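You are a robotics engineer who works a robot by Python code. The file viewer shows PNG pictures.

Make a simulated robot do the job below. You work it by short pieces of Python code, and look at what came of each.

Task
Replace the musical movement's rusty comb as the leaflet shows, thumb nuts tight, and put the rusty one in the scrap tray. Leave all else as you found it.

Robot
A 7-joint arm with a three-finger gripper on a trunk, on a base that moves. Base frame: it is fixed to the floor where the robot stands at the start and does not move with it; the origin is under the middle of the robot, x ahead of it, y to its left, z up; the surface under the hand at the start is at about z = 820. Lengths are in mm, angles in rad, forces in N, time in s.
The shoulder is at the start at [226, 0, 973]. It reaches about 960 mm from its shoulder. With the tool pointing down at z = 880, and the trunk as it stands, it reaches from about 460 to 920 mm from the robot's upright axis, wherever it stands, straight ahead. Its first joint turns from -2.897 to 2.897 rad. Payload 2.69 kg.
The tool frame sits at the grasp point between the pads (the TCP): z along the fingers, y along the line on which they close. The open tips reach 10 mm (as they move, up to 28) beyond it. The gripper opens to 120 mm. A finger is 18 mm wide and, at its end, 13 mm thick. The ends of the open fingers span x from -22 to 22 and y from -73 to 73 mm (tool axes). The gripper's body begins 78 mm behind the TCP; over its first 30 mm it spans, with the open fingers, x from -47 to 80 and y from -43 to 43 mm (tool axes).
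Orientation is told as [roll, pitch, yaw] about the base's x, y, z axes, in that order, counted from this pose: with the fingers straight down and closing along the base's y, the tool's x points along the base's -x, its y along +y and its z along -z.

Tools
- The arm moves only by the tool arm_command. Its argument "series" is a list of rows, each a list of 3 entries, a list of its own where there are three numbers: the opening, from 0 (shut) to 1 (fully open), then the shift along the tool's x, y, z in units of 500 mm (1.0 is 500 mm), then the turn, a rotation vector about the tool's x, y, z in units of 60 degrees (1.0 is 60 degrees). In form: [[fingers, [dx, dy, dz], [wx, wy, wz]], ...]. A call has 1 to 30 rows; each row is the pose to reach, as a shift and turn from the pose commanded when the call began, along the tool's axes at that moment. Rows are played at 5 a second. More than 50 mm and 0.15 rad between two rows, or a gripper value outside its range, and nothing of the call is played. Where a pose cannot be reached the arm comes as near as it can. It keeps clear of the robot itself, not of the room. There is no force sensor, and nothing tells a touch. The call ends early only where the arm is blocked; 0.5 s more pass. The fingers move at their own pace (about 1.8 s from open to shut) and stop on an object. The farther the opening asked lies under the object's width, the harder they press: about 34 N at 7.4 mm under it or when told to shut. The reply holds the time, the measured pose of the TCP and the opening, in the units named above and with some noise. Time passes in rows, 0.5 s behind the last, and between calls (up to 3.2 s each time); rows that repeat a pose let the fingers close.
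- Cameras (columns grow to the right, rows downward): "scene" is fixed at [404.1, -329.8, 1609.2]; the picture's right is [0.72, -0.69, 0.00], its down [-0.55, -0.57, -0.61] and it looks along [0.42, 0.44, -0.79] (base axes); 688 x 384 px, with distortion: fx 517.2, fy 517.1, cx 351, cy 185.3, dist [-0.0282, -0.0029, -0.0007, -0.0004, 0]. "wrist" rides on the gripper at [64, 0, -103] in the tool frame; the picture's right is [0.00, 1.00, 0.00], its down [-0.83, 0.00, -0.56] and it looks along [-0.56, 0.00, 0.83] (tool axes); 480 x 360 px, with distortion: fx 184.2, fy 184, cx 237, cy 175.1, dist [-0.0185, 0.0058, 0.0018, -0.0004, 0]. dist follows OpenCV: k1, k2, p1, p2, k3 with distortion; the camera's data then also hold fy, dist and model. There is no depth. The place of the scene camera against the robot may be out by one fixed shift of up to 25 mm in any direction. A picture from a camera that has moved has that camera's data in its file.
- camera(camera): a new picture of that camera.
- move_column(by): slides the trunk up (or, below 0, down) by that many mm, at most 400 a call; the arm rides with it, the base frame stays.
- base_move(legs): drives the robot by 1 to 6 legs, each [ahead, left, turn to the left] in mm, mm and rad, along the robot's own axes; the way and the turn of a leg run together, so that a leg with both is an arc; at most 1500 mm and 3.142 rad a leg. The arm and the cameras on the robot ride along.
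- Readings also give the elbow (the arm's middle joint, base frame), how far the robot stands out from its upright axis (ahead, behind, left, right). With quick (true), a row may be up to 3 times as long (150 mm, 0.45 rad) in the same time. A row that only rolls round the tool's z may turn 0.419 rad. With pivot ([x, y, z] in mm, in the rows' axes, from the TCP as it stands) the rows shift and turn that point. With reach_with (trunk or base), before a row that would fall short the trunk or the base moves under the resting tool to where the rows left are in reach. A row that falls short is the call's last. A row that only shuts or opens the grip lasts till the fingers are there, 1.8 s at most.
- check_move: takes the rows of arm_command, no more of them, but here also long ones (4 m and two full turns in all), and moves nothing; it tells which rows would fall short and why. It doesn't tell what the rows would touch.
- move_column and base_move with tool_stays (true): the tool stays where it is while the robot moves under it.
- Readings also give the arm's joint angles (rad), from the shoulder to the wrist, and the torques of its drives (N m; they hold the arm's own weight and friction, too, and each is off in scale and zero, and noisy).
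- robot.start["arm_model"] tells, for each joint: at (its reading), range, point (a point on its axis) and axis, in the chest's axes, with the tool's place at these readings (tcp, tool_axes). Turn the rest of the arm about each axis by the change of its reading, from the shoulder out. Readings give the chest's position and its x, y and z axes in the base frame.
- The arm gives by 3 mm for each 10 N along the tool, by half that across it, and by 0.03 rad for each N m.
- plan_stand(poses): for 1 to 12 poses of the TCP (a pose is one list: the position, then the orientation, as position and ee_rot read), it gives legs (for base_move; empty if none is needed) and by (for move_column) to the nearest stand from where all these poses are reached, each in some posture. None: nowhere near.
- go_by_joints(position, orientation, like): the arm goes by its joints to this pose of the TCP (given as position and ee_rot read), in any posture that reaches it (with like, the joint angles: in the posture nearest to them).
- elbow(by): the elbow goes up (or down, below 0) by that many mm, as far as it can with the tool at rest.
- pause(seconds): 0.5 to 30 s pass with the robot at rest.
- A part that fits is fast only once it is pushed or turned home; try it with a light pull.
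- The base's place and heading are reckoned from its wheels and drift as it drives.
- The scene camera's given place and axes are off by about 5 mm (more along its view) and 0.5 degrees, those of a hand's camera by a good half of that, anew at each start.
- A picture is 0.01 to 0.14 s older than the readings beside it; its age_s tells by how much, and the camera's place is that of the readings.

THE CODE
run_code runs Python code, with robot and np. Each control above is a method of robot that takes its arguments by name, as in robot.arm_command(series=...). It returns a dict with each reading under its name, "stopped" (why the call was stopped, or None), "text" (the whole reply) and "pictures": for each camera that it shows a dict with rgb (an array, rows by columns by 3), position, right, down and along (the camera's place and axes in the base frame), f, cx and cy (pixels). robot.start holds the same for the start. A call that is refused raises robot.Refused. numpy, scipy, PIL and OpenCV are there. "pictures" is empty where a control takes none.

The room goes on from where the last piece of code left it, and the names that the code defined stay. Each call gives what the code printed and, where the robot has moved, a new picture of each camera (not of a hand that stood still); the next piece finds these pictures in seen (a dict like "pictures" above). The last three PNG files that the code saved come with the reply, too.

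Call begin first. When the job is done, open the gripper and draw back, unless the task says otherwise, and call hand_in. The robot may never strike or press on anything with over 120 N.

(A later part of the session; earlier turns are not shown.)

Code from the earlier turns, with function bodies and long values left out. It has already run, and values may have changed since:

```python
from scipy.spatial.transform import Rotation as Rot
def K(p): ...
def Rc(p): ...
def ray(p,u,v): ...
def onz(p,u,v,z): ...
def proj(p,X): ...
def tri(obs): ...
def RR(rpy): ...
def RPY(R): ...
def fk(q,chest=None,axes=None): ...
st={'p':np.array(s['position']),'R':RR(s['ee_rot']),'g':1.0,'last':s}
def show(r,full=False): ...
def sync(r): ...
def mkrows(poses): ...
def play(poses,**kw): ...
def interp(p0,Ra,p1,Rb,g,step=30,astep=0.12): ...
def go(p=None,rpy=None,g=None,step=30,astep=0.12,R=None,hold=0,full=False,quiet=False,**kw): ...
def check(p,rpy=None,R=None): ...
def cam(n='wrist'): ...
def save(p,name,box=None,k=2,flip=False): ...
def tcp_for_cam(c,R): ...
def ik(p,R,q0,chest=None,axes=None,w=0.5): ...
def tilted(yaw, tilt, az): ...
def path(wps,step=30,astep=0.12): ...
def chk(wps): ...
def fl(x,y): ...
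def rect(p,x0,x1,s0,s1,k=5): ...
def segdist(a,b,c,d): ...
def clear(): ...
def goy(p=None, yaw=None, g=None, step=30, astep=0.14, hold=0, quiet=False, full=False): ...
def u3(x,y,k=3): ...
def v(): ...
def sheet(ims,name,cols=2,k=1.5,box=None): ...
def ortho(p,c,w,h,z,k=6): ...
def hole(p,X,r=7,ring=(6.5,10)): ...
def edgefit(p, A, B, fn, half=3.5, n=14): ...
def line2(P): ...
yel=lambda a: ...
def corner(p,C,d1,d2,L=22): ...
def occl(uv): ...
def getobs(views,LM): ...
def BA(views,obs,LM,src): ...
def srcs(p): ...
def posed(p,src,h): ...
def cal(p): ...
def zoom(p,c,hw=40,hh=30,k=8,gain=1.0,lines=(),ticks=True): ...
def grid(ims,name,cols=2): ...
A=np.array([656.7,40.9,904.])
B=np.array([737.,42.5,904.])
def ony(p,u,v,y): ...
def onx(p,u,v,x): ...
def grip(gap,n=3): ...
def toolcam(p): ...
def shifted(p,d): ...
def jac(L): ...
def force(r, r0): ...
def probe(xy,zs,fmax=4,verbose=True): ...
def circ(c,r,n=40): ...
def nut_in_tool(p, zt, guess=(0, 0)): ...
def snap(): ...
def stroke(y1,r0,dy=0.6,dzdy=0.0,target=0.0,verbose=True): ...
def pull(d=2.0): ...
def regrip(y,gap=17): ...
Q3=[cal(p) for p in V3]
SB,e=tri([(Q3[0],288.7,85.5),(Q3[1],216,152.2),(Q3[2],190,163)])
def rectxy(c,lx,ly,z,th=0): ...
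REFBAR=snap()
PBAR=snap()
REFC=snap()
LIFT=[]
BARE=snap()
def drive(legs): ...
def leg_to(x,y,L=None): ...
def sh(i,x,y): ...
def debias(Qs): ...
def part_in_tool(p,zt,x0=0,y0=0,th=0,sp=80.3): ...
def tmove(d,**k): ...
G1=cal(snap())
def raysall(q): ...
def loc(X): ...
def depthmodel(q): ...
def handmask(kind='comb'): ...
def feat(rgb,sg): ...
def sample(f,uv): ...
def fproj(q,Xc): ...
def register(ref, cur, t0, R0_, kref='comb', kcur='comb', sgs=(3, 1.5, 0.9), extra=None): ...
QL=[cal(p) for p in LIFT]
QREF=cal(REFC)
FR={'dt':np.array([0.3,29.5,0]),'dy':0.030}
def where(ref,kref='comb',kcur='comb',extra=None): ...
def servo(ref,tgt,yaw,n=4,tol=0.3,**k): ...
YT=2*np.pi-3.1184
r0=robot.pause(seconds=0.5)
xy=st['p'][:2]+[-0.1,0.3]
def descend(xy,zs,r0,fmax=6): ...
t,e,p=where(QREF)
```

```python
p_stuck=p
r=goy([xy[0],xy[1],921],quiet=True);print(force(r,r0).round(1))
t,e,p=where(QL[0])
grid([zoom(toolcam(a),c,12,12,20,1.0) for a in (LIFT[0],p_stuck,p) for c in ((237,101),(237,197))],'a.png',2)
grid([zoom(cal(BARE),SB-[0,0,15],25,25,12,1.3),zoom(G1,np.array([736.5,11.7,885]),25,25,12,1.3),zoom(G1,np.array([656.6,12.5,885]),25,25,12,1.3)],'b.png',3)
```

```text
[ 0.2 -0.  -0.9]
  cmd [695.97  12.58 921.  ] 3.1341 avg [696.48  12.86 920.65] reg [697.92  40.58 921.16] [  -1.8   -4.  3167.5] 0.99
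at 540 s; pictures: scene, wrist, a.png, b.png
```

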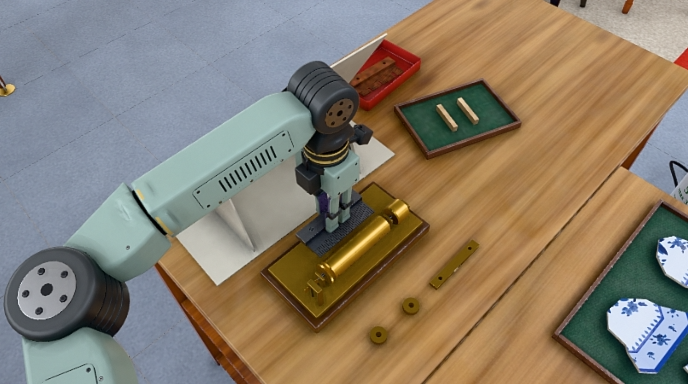

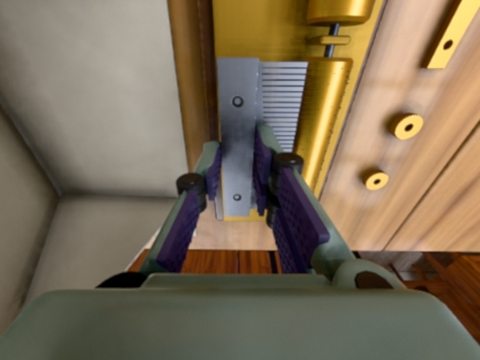

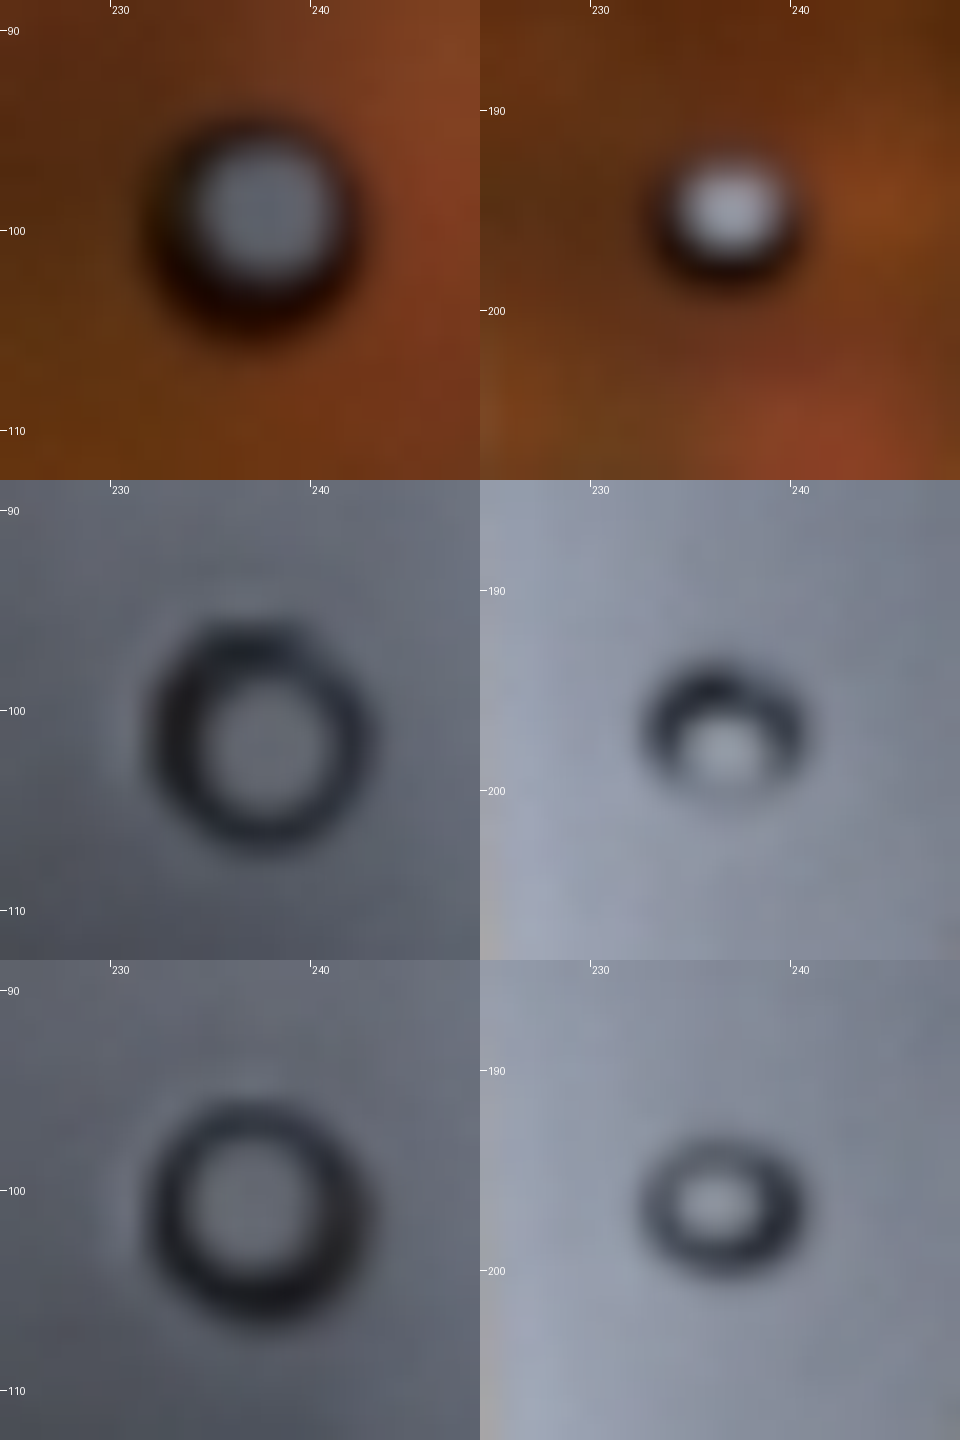

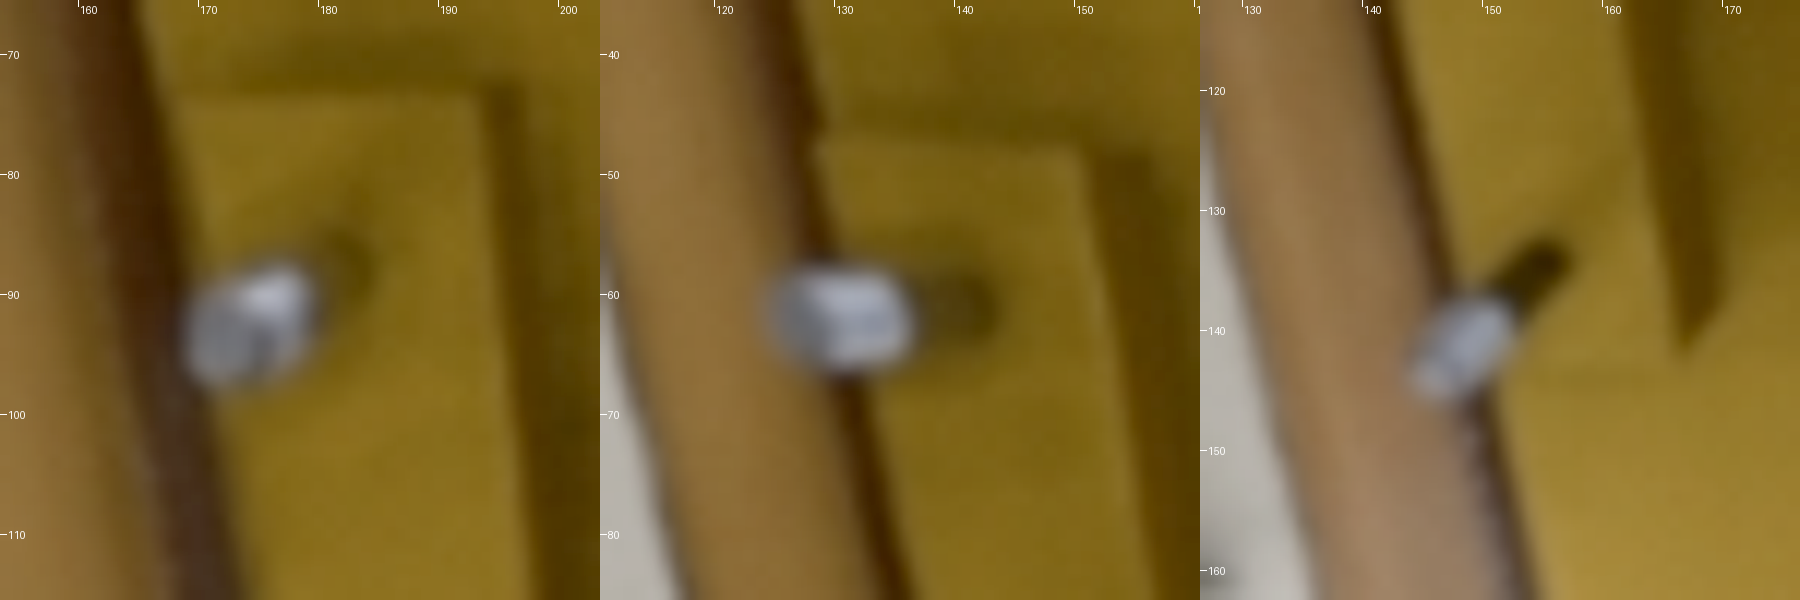

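```python
def insert(xy,z0,zend,r0,fstop=5,amp=0.7,maxw=4,dz=1.0,zseat=None):
    z=z0;xy=np.array(xy,float);nw=0
    while z>zend:
        z-=dz;r=goy([xy[0],xy[1],z],quiet=True);F=force(r,r0);print(round(z,1),r['position'],r['ee_rot'],'F',F.round(1))
        if r['stopped']: return False
        if F[2]>fstop:
            if zseat is not None and z<zseat: print('seated');return True
            nw+=1
            if nw>maxw: return False
            R=st['R'];ps=[(np.array([xy[0]+amp*np.cos(a),xy[1]+amp*np.sin(a),z]),R,st['g']) for a in np.arange(0,4*np.pi,np.pi/3)]+[(np.array([xy[0],xy[1],z]),R,st['g'])]
            r=play(ps);F=force(r,r0);print('   wiggle',r['position'],r['ee_rot'],'F',F.round(1))
            if F[2]>fstop+5: return False
    return False
xy=xy+[0.0,0.3]
ok=insert(xy,921,899,r0,zseat=904.5)
t,e,p=where(QREF);
grid([zoom(toolcam(a),(260,140),55,90,5,1.3) for a in (REFC,p)],'a.png',2)
```

```text
920.0 [697.4, 13.1, 921.4] [-0.002, -0.006, 3.137] F [-0.4 -0.4  1.7]
919.0 [696.8, 12.3, 918.2] [-0.001, -0.006, 3.138] F [ 0.2  0.3 -0.1]
918.0 [696.4, 12.7, 918.4] [-0.002, -0.004, 3.137] F [ 0.9 -0.2  0.2]
917.0 [695.6, 12.9, 918.3] [-0.002, -0.004, 3.137] F [ 0.1 -0.5  0.1]
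916.0 [697.3, 13.0, 916.2] [-0.002, -0.004, 3.135] F [ 0.7 -1.4  0.5]
915.0 [695.6, 14.6, 915.0] [-0.002, -0.004, 3.137] F [-0.2 -1.1  0.7]
914.0 [695.1, 13.9, 913.2] [-0.002, -0.002, 3.135] F [ 1.5 -1.8  0.9]
913.0 [696.3, 14.4, 911.9] [-0.002, -0.002, 3.135] F [-0.3 -0.9  0.9]
912.0 [696.3, 14.4, 911.9] [-0.002, -0.002, 3.135] F [-0.1 -0.7 -0.1]
911.0 [697.6, 13.1, 911.6] [-0.002, -0.002, 3.135] F [-0.2 -0.6 -0. ]
910.0 [697.1, 14.4, 909.6] [-0.002, -0.002, 3.135] F [-0.3 -0.6  0.1]
909.0 [697.0, 14.4, 909.6] [-0.002, -0.002, 3.135] F [-0.  -0.3 -0.2]
908.0 [695.8, 13.2, 908.1] [-0.002, -0.002, 3.135] F [-0.2 -0.5  0.2]
907.0 [695.8, 13.2, 908.0] [-0.002, -0.002, 3.135] F [-0.7 -0.4  0.4]
906.0 [697.4, 13.8, 905.1] [-0.002, -0.002, 3.135] F [-0.2 -0.1  0.3]
905.0 [696.4, 12.7, 904.3] [0.0, -0.001, 3.132] F [ 0.1 -0.8 -0.6]
904.0 [697.0, 12.9, 904.0] [0.0, -0.001, 3.132] F [ 0.  -2.   0.7]
903.0 [696.9, 12.9, 903.6] [0.0, 0.0, 3.132] F [-0.3 -1.3  2.1]
902.0 [696.9, 12.9, 903.6] [0.0, 0.0, 3.135] F [ 0.5 -0.8  3.1]
901.0 [696.9, 12.9, 903.6] [0.0, 0.0, 3.135] F [ 0.4 -0.5  5.6]
seated
  cmd [695.97  12.88 901.  ] 3.1341 avg [697.05  13.35 902.57] reg [697.5  42.3 902.9] [  -0.1    2.3 3164.4] 0.99
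at 549 s; pictures: scene, wrist, a.png
```

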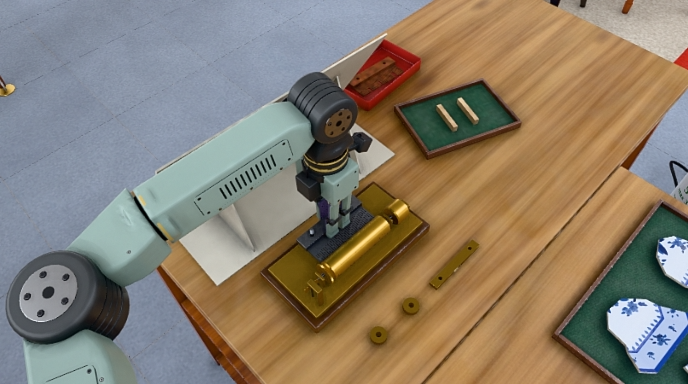

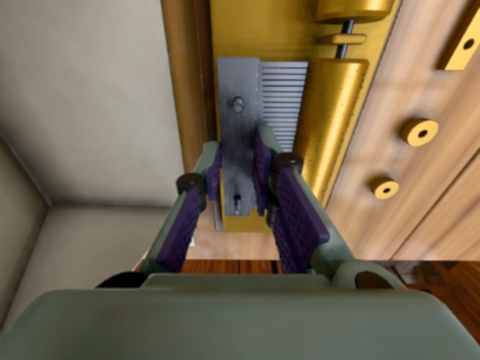

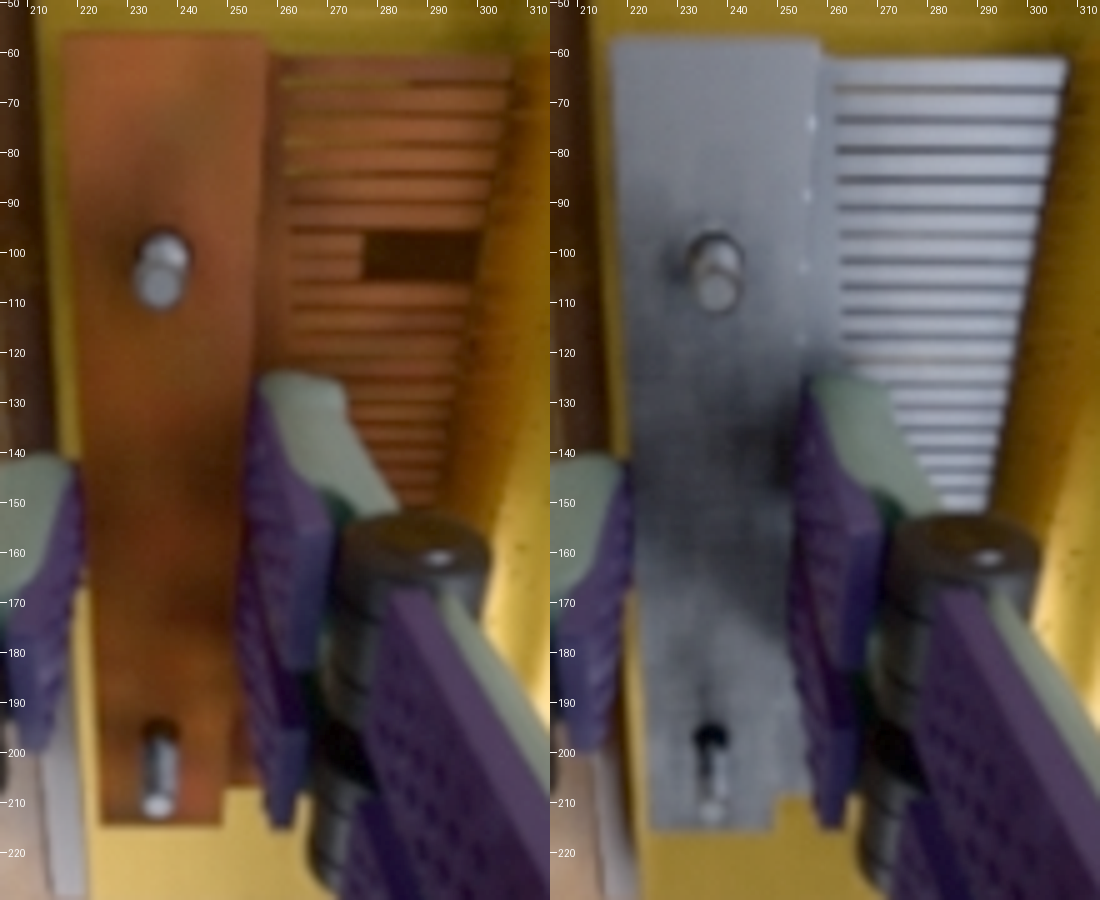

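```python
XYS=xy.copy();YS=st['yaw']
goy([xy[0],xy[1],902.5],quiet=True);play([(st['p'],st['R'],38/120)]*2);goy([xy[0],xy[1],935],step=8,quiet=True);CHK1=snap()
goy([740,-60,955]);goy([808.5,-173.5,885],YS,g=32/120,full=True);goy([808.5,-173.5,862],step=8)
p=snap();x,uv=part_in_tool(p,862-826.8);print(x,x[3]*1000,uv)
print('bar in hand earlier',part_in_tool(PBAR,22.5))
grid([zoom(CHK1,(260,140),70,100,4,1.3),zoom(toolcam(p),(237,140),70,100,4,1.3,[rectxy((0,0),116,16.5,35.2),circ([40,0,35.2],3.5),circ([-40,0,35.2],3.5)])],'a.png')
```

```text
t 553.4 pos [738.1, -57.5, 956.6] rot [-0.002, -0.002, 3.137] gap 37.6 stopped None
t 554.8 pos [806.2, -169.3, 883.9] rot [-0.002, -0.002, 3.136] gap 31.5 stopped None
 q [-0.89, 1.721, 1.525, 1.321, 1.438, 1.655, -0.433] tau [-1.17, 19.21, -10.09, -1.24, -0.13, -0.09, 0.06] elbow [467.0, -52.3, 1089.1] trunk [-608.0, 5.0] base [-10.0, -305.7, 0.001]
t 555.7 pos [807.8, -173.2, 860.8] rot [-0.002, 0.0, 3.136] gap 31.5 stopped None
[ 0.49 -2.79 33.3  -0.  ] -1.0600536899280701 [array([233.66,  95.7 ]), array([234.34, 187.29])]
bar in hand earlier (array([-0.82, -0.36, 21.04,  0.01]), [array([237.58, 101.52]), array([236.58, 196.93])])
at 556 s; pictures: scene, wrist, a.png
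```

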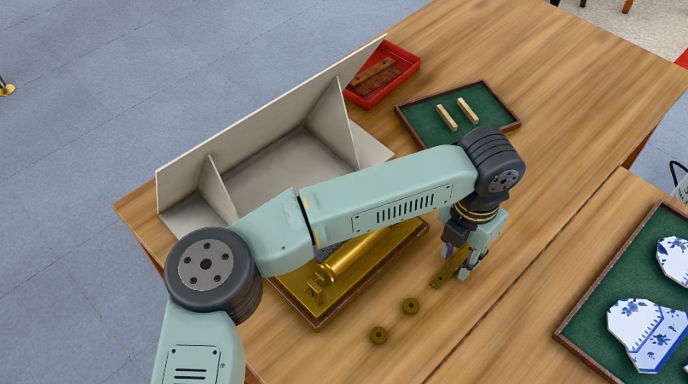

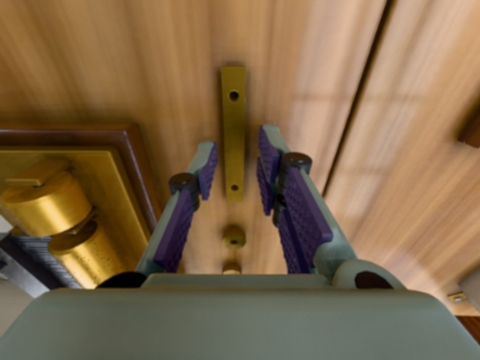

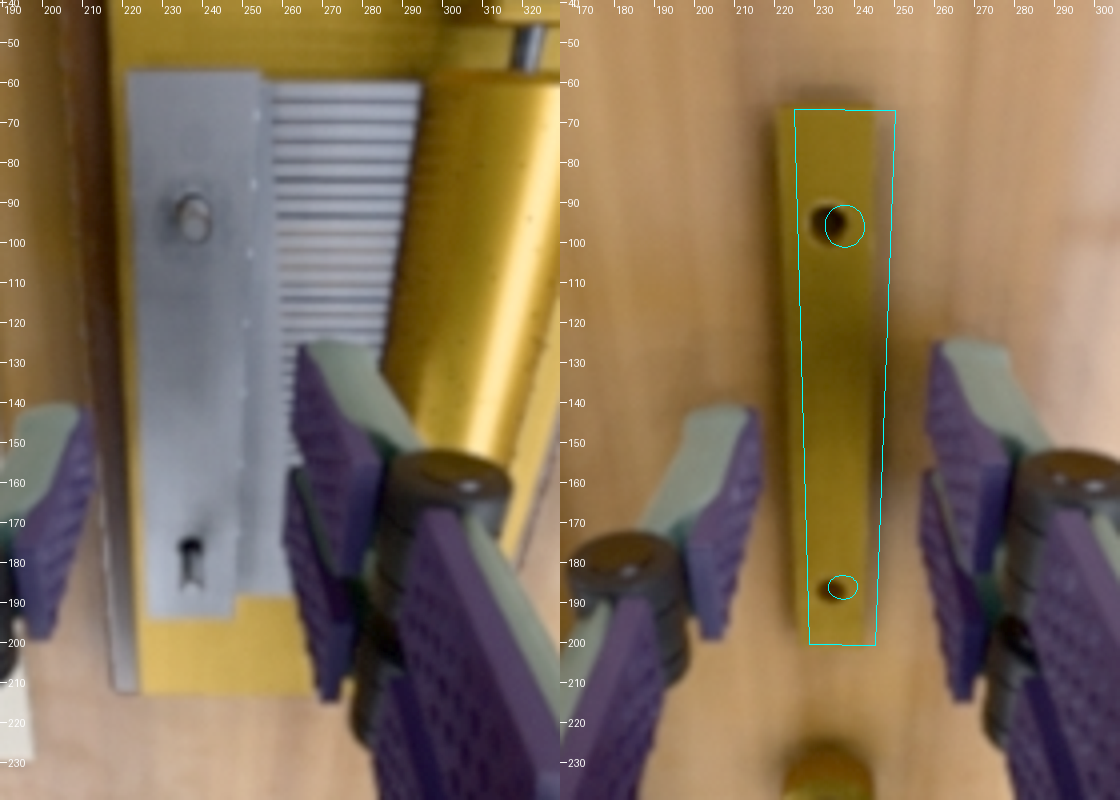

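```python
r0=robot.pause(seconds=0.5)
r=tmove([0.8,-2.5,7],step=3);print(force(r,r0).round(1))
r=tmove([0,0,5],step=2);print(force(r,r0).round(1))
p=snap();x,uv=part_in_tool(p,22);print(x,x[3]*1000,uv)
r0=st['last'];grip(8);NB0=snap();print(force(st['last'],r0).round(1));x,uv=part_in_tool(NB0,21.5);print(x,x[3]*1000,uv)
tmove([0,0,-25],step=5);NB1=snap();x,uv=part_in_tool(NB1,21.5);print(x,x[3]*1000,uv)
grid([zoom(toolcam(p),(237,140),35,85,6,1.3,[rectxy((0,0),116,16.5,22.5),circ([40,0,22.5],3.5),circ([-40,0,22.5],3.5)]) for p in (PBAR,NB0,NB1)],'a.png',3)
```

```text
t 557.6 pos [808.7, -169.4, 853.7] rot [-0.002, -0.002, 3.136] gap 31.5 stopped None
[-0.1 -0.   0.1]
t 558.5 pos [810.4, -171.0, 849.1] rot [-0.002, 0.0, 3.136] gap 31.5 stopped None
[ 0.5 -0.2 -1. ]
[-1.29 -0.62 22.39 -0.  ] -0.8520138082811044 [array([236.74, 101.81]), array([236.61, 196.34])]
t 560.4 pos [810.2, -171.3, 850.3] rot [0.0, 0.0, 3.136] gap 16.3 stopped None
[-0.7 -0.   0.7]
[-1.31 -0.37 22.53 -0.  ] -0.1365824613809287 [array([237.16, 101.8 ]), array([236.86, 196.27])]
t 562.3 pos [809.4, -170.2, 874.6] rot [-0.002, 0.0, 3.136] gap 16.3 stopped None
[-10.19  -0.84  32.61  -0.01] -12.712911273247556 [array([235.79, 111.54]), array([236.9 , 196.53])]
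at 563 s; pictures: scene, wrist, a.png
```

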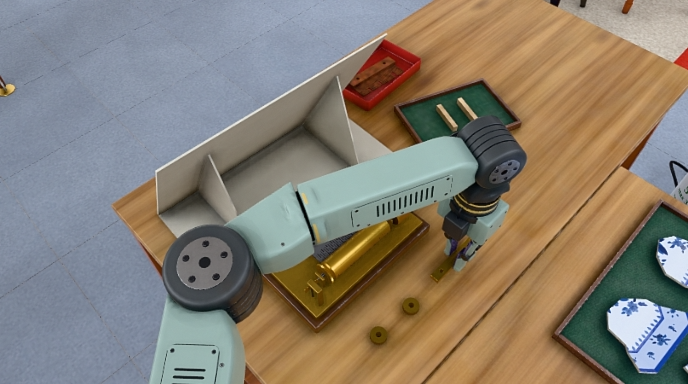

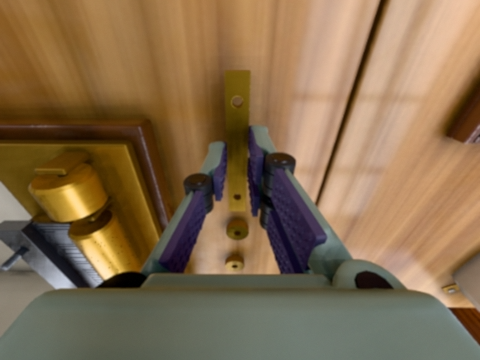

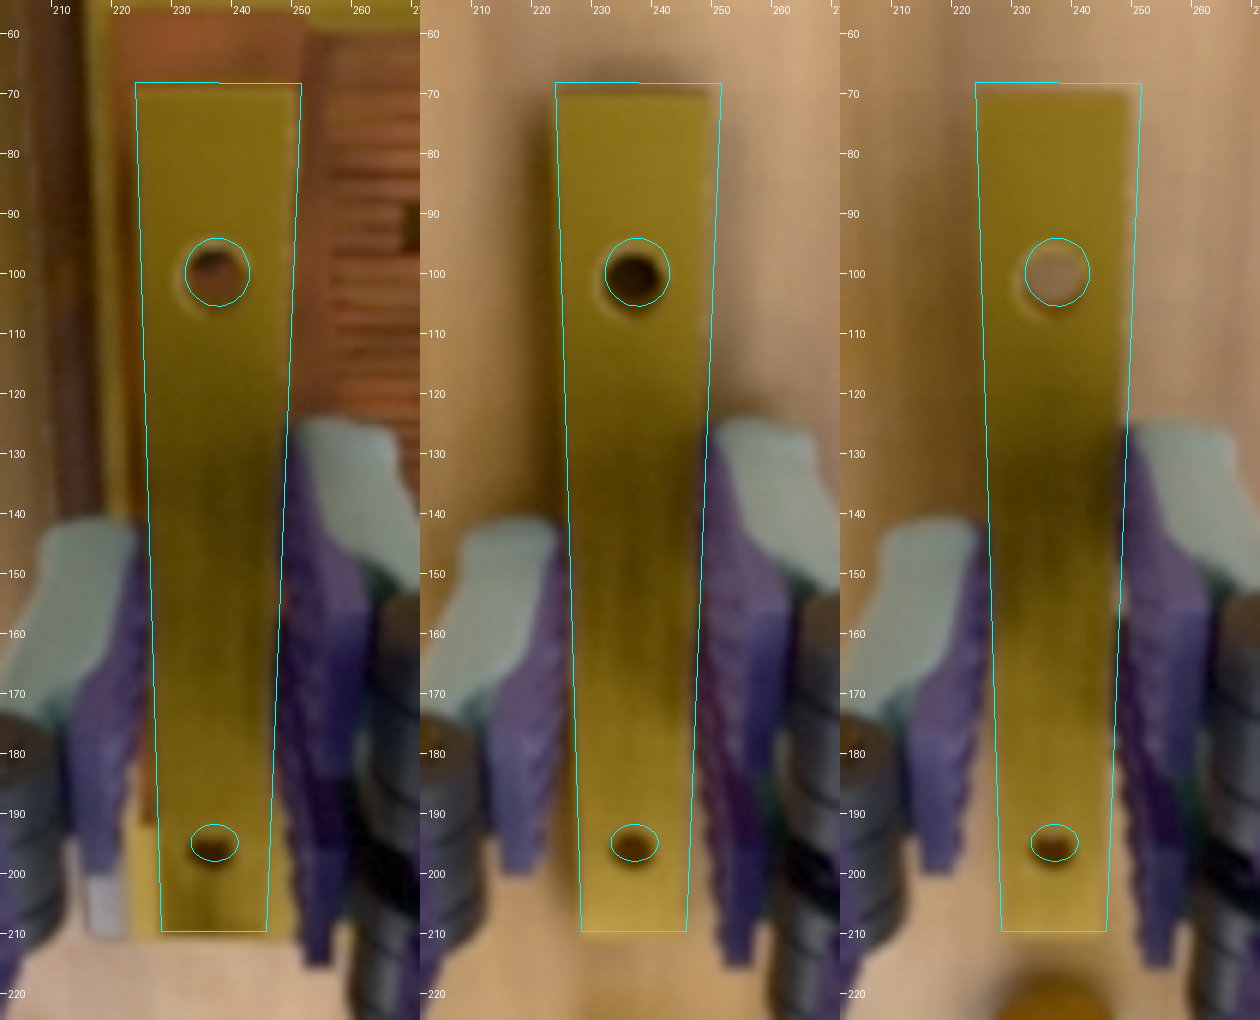

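```python
goy([790,-150,955],step=20);goy([XYS[0]+0.6,XYS[1],950],YS,step=20);goy([XYS[0]+0.6,XYS[1],935],step=5,quiet=True)
nobar=lambda X:~((X[...,0]>740)&(X[...,1]<-120)&(X[...,1]>-165))
t,e,p=where(QL[1],extra=nobar)
grid([zoom(toolcam(p),(237,140),35,85,6,1.3),zoom(toolcam(p),(237,100),14,34,15,1.3)],'a.png',2)
```

```text
t 564.3 pos [792.4, -148.8, 954.5] rot [0.0, 0.0, 3.136] gap 16.3 stopped None
t 566.7 pos [697.2, 13.8, 949.2] rot [0.002, 0.002, 3.137] gap 16.3 stopped None
  cmd [696.57  12.88 935.  ] 3.1341 avg [697.18  13.95 934.68] reg [698.26  42.   935.51] [  -0.5    0.8 3165.5] 0.97
at 568 s; pictures: scene, wrist, a.png
```

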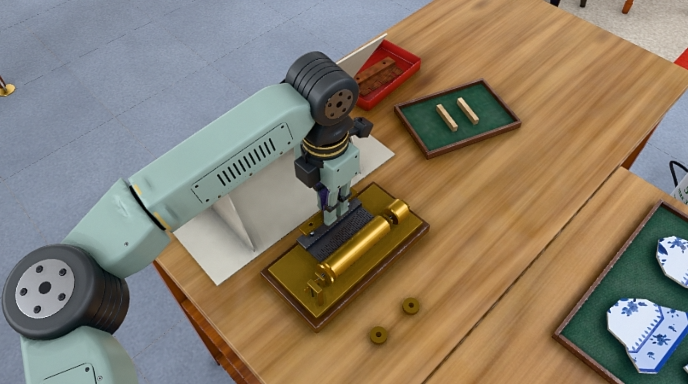

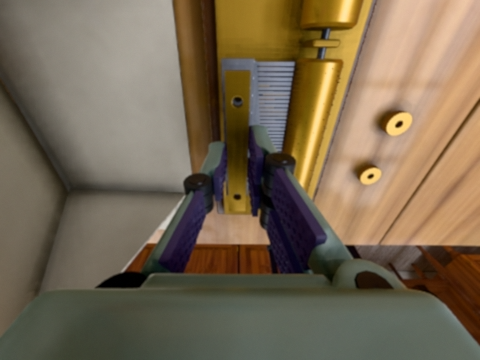

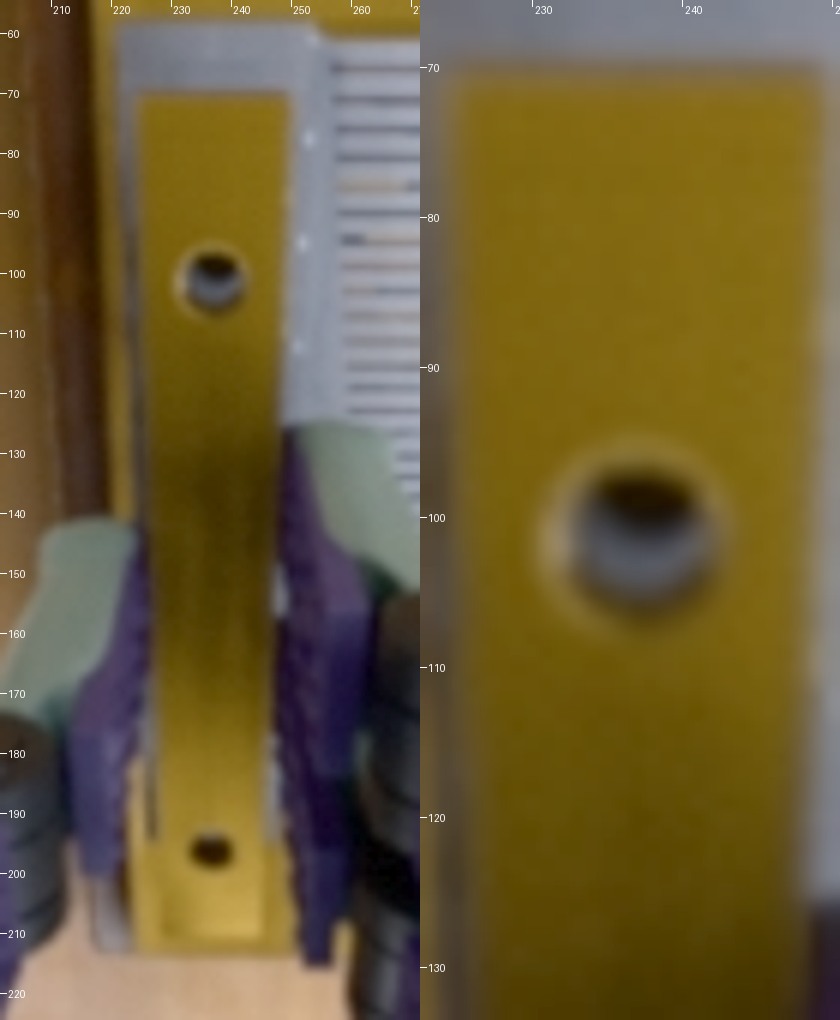

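```python
r0=robot.pause(seconds=0.5);xy=st['p'][:2]+[-0.1,-0.1]
ok=insert(xy,934,908,r0,fstop=4,zseat=913.5);print(ok)
t,e,p=where(cal(REFBAR),extra=nobar);print(cal(REFBAR)['T'][0])
grid([zoom(toolcam(a),(247,140),45,90,5,1.3) for a in (REFBAR,p)],'a.png',2)
```

```text
933.0 [697.6, 14.5, 932.9] [0.0, 0.0, 3.136] F [-0.2 -0.   0.2]
932.0 [697.6, 14.5, 932.8] [0.0, 0.0, 3.136] F [-0.3 -0.3  1.4]
931.0 [696.9, 14.1, 930.8] [0.0, 0.0, 3.136] F [-0.3 -0.1  0.4]
930.0 [697.6, 14.2, 931.6] [0.0, 0.0, 3.136] F [-0.3 -0.4  1.1]
929.0 [698.2, 13.6, 930.2] [0.0, 0.0, 3.136] F [-0.3 -0.4  0.4]
928.0 [697.6, 13.3, 928.3] [0.0, 0.0, 3.136] F [-0.3 -0.2  0.4]
927.0 [698.0, 14.2, 927.7] [0.0, 0.0, 3.136] F [ 0.2 -0.5  0.1]
926.0 [695.8, 13.6, 926.5] [0.0, 0.0, 3.136] F [0.3 0.2 0.4]
925.0 [698.0, 14.9, 926.4] [0.0, 0.0, 3.136] F [-0.2 -0.4  0.3]
924.0 [697.7, 14.0, 924.3] [0.0, 0.0, 3.136] F [-0.2 -0.  -0.4]
923.0 [695.9, 12.6, 921.9] [0.0, 0.002, 3.134] F [ 1.4 -0.   0.6]
922.0 [697.7, 13.2, 919.4] [0.0, 0.0, 3.136] F [-0.3 -0.   0.3]
921.0 [697.8, 13.1, 918.9] [0.0, 0.0, 3.136] F [-0.2 -0.1  0.5]
920.0 [698.9, 13.4, 919.3] [0.0, 0.0, 3.136] F [-0.2 -0.3  0.6]
919.0 [697.2, 14.5, 919.0] [0.002, 0.002, 3.134] F [ 1.  -1.8  1.2]
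918.0 [697.0, 14.5, 918.9] [-0.002, 0.002, 3.135] F [ 1.8 -2.3  3.1]
917.0 [696.9, 14.5, 918.8] [-0.002, 0.004, 3.135] F [ 2.1 -2.3  5.1]
   wiggle [696.8, 14.5, 918.7] [-0.002, 0.009, 3.134] F [ 5.3 -0.4  3.4]
916.0 [696.8, 14.5, 918.7] [-0.002, 0.009, 3.134] F [ 2.7 -1.9  5.8]
   wiggle [695.7, 15.0, 919.1] [-0.002, 0.011, 3.134] F [ 1.7 -1.2  6.7]
915.0 [695.5, 14.9, 918.7] [-0.001, 0.013, 3.137] F [ 5.3 -0.8  7.7]
   wiggle [695.7, 14.8, 918.6] [0.0, 0.007, 3.138] F [ 1.6 -0.7  5.3]
914.0 [695.7, 14.9, 918.6] [-0.003, 0.008, 3.137] F [ 0.6 -1.   7.6]
   wiggle [696.1, 14.0, 917.1] [-0.002, 0.008, 3.135] F [ 3.2 -1.9  6.6]
913.0 [696.0, 14.0, 916.9] [-0.002, 0.01, 3.135] F [ 3.  -2.5  8.6]
seated
True
  cmd [696.47  12.78 913.  ] 3.1341 avg [696.81  13.67 915.35] reg [697.86  42.17 916.68] [   1.5   12.9 3163.1] 0.97
[698.07  41.89 911.89]
at 590 s; pictures: scene, wrist, a.png
```

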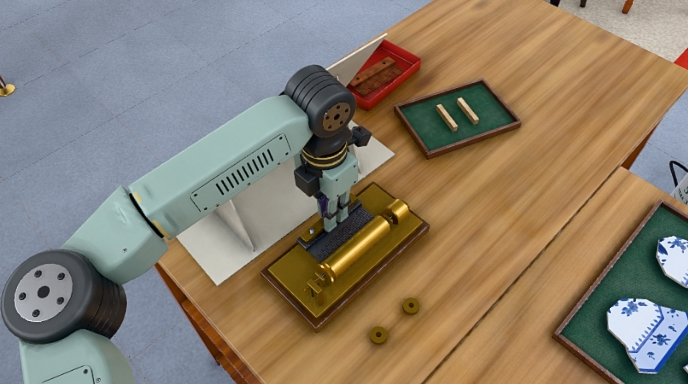

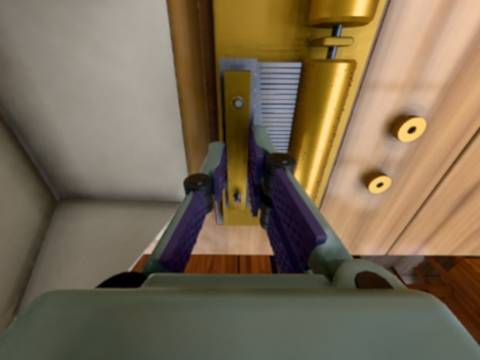

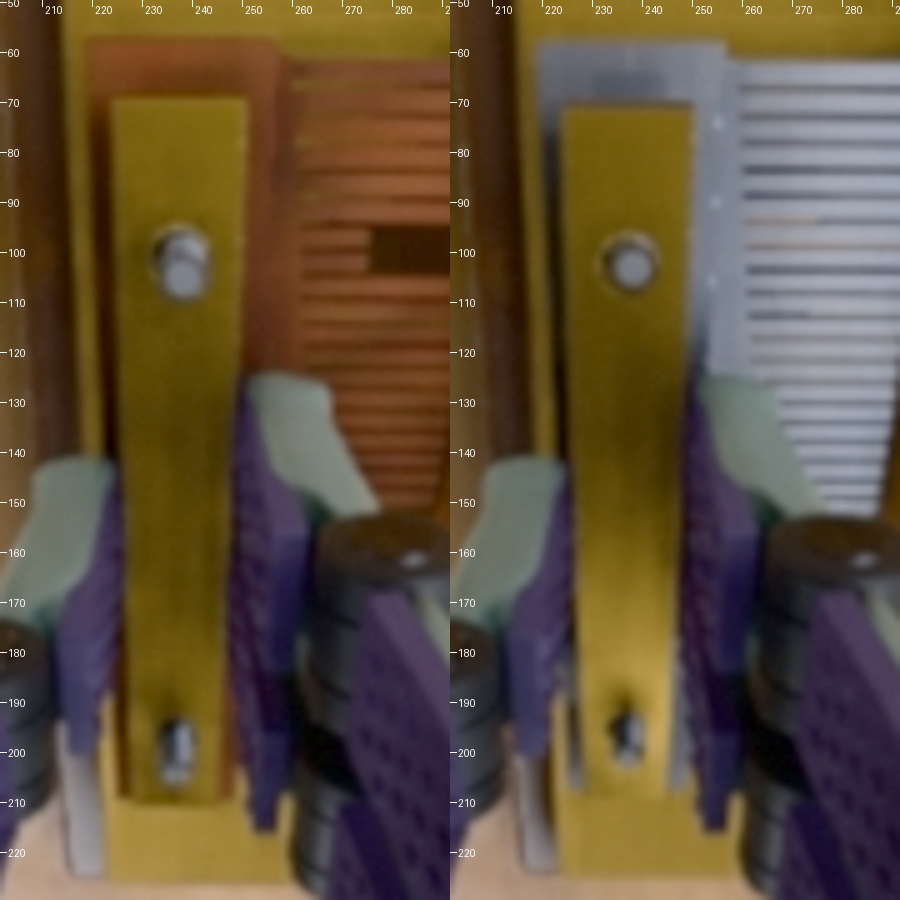

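```python
r=goy([xy[0],xy[1],921],step=3,quiet=True);print(force(r,r0).round(1));p=snap()
grid([zoom(toolcam(p),c,12,12,20,1.0) for c in ((237,101),(237,197))],'b.png',2)
xy=xy+[0.5,-0.4]
ok=insert(xy,921,908,r0,fstop=4,zseat=912.5,maxw=0);print(ok)
t,e,p=where(cal(REFBAR),extra=nobar)
grid([zoom(toolcam(a),(247,140),45,90,5,1.3) for a in (REFBAR,p)],'a.png',2)
```

```text
[ 2.8 -1.8 -1.1]
920.0 [697.2, 14.0, 920.9] [-0.001, -0.001, 3.134] F [ 2.6 -1.9  2.4]
919.0 [697.2, 14.0, 920.9] [-0.001, -0.001, 3.134] F [ 1.1 -1.   4.2]
False
  cmd [696.97  12.38 919.  ] 3.1341 avg [697.4   13.63 920.05] reg [698.08  42.13 920.77] [  -0.    -1.2 3162.4] 0.96
at 593 s; pictures: scene, wrist, b.png, a.png
```

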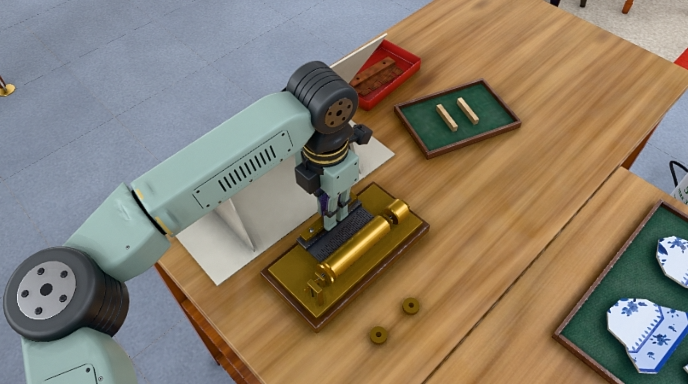

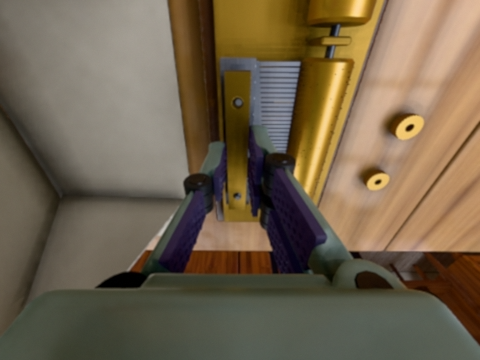

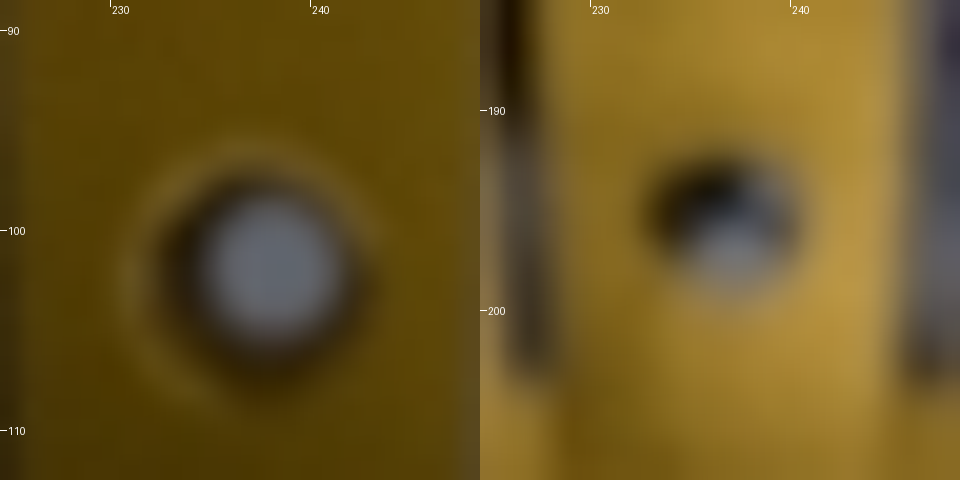

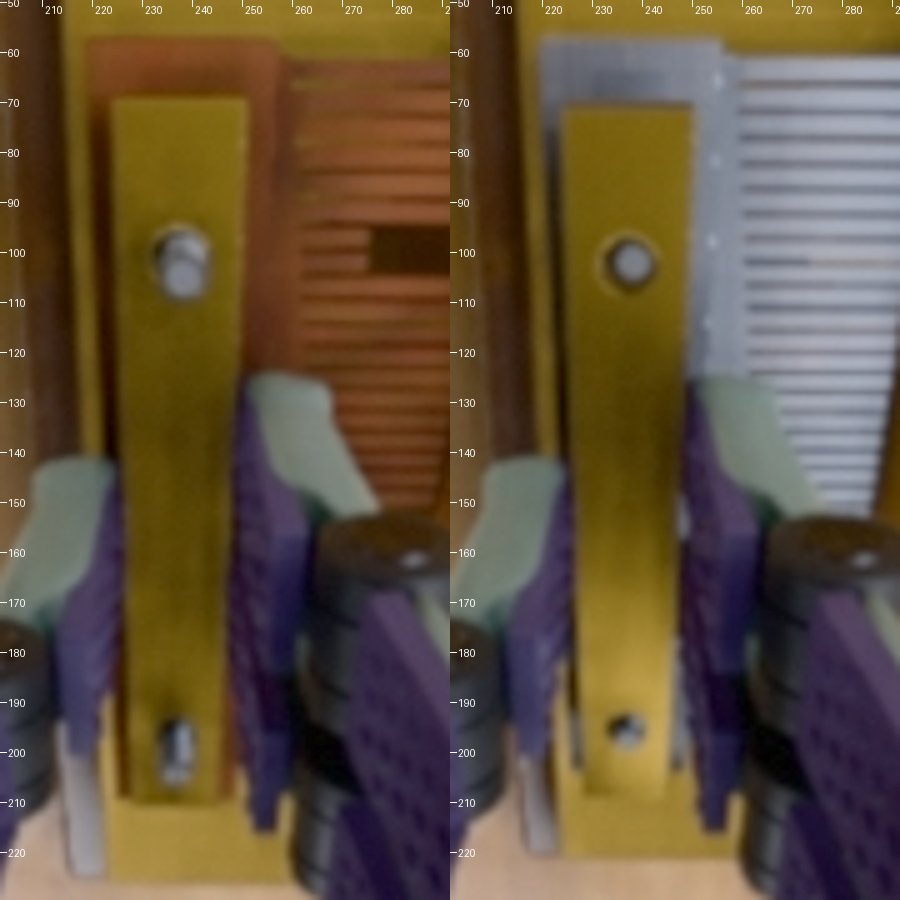

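```python
xy=xy+[0,-0.3]
r=goy([xy[0],xy[1],919],quiet=True);print(force(r,r0).round(1))
r=play([(st['p'],st['R'],21/120)]*4);print(r['finger_gap'],force(r,r0).round(1))
r=play([(st['p'],st['R'],30/120)]*2);r=goy([xy[0],xy[1],912],step=3,quiet=True);print(force(r,r0).round(1))
t,e,p=where(cal(REFBAR),extra=nobar)
grid([zoom(toolcam(a),(247,140),45,90,5,1.3) for a in (REFBAR,p)],'a.png',2)
```

```text
[ 1.1 -0.5  3.4]
20.8 [ 0.1 -0.1  0.8]
[-0.4 -0.   1.6]
  cmd [696.97  12.08 912.  ] 3.1341 avg [697.04  13.44 912.62] reg [697.51  42.48 912.84] [   0.1   -0.5 3162.4] 0.98
at 596 s; pictures: scene, wrist, a.png
```

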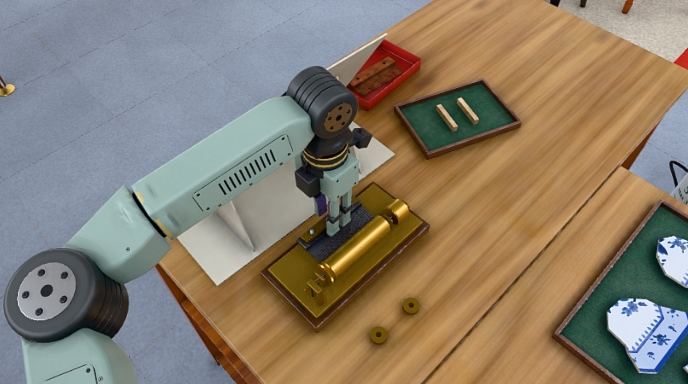

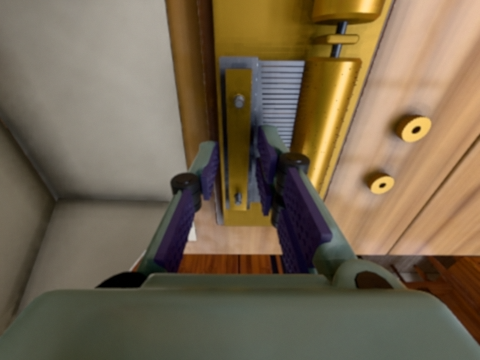

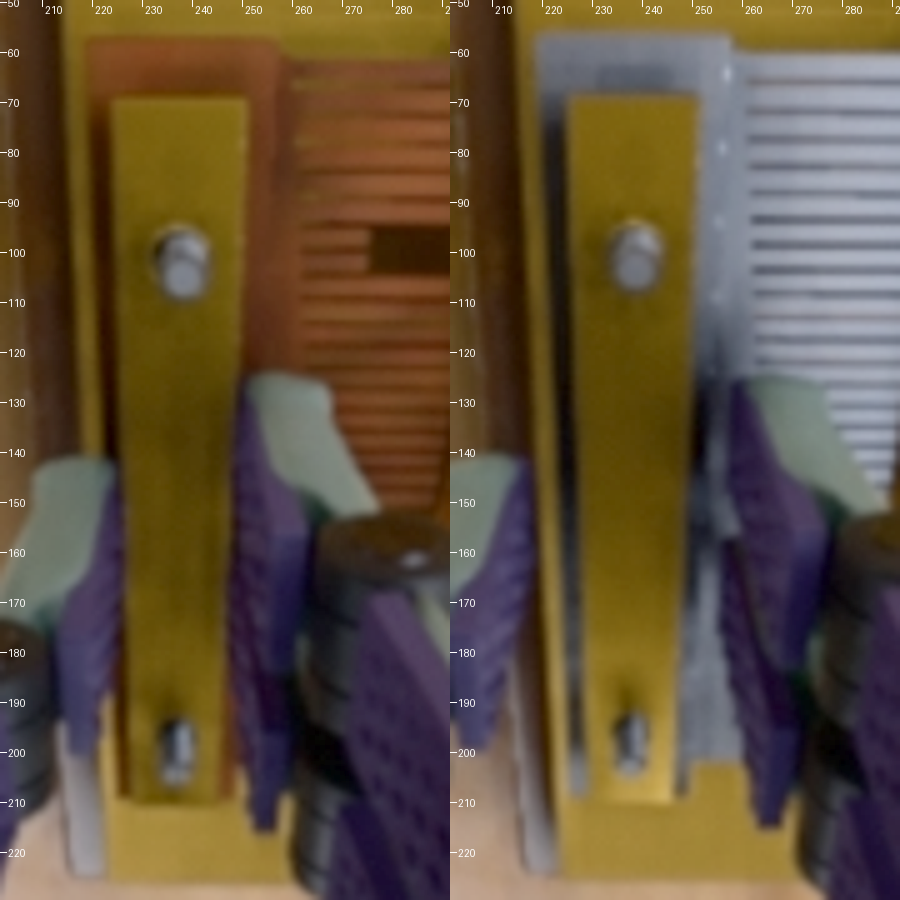

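```python
goy([xy[0],xy[1],940],step=8,quiet=True)
def o2n(P):
    P=np.array(P,float);return np.array([696.3,12.5,0])+Rot.from_euler('z',-0.03).as_matrix()@(P-[697.5,41.8,0])
V6=[]
for p_,y in [([700,-5,940],4.712),([740,25,935],np.pi),([697,30,930],np.pi/2),([650,25,935],0.35)]:
    goy(o2n(p_),y-0.03,g=1.0,full=True);clear();V6.append(snap())
Q6=[cal(p) for p in V6]
grid([zoom(q,proj(q3,A-[0,0,12])[0],30,22,8,1.3) for q,q3 in zip(Q6,Q3)]+[zoom(q,proj(q3,B-[0,0,12])[0],30,22,8,1.3) for q,q3 in zip(Q6,Q3)],'a.png',cols=4)
for q in Q6: print(q['T'][0]-q['cmd'][0],Rot.from_matrix(q['T'][1]@q['cmd'][1].T).as_rotvec()*1000)
```

```text
t 600.5 pos [698.4, -33.0, 940.6] rot [0.0, 0.002, -1.602] gap 119.7 stopped None
 q [-1.3, 1.834, 1.485, 1.518, 1.312, 1.667, -1.78] tau [-1.15, 17.01, -10.06, -2.39, -0.03, -0.07, -0.04] elbow [346.0, 18.1, 1130.7] trunk [-608.0, 5.0] base [-10.0, -305.7, 0.001]
  clearance to stand edge: forearm 133 upper 191 wrist 143 elbow [ 342.62   18.76 1131.54]
t 603.7 pos [738.0, -4.1, 935.2] rot [0.0, 0.002, 3.11] gap 119.7 stopped None
 q [-1.183, 1.765, 1.443, 1.292, 1.417, 1.742, -0.099] tau [-1.71, 19.02, -9.82, -1.17, 0.0, -0.1, 0.0] elbow [382.0, 6.7, 1101.1] trunk [-608.0, 5.0] base [-10.0, -305.7, 0.001]
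  clearance to stand edge: forearm 117 upper 160 wrist 114 elbow [ 383.46    7.75 1103.88]
t 607.0 pos [693.8, 1.4, 931.1] rot [-0.002, -0.002, 1.545] gap 119.7 stopped None
 q [-1.314, 1.742, 1.412, 1.461, 1.417, 1.742, 1.424] tau [-1.13, 17.47, -9.82, -1.61, -0.09, 0.15, -0.03] elbow [341.9, 26.9, 1096.4] trunk [-608.0, 5.0] base [-10.0, -305.7, 0.001]
  clearance to stand edge: forearm 107 upper 184 wrist 109 elbow [ 340.44   27.1  1097.38]
t 609.8 pos [646.1, -0.1, 933.2] rot [0.002, -0.003, 0.317] gap 119.7 stopped None
 q [-1.449, 1.728, 1.37, 1.634, 1.401, 1.756, 2.608] tau [-0.72, 16.65, -10.03, -1.84, -0.06, 0.14, -0.01] elbow [293.1, 42.2, 1097.0] trunk [-608.0, 5.0] base [-10.0, -305.7, 0.001]
  clearance to stand edge: forearm 109 upper 220 wrist 111 elbow [ 294.43   41.89 1096.16]
[ 1.38  0.98 -0.2 ] [ 1.71 -0.36  1.53]
[-0.22  0.76  0.21] [ 0.6  -3.24  3.01]
[-1.19  0.66  0.28] [ 0.75 -1.96  3.26]
[-1.29  2.35 -1.26] [1.63 0.78 1.89]
at 610 s; pictures: scene, wrist, a.png
```

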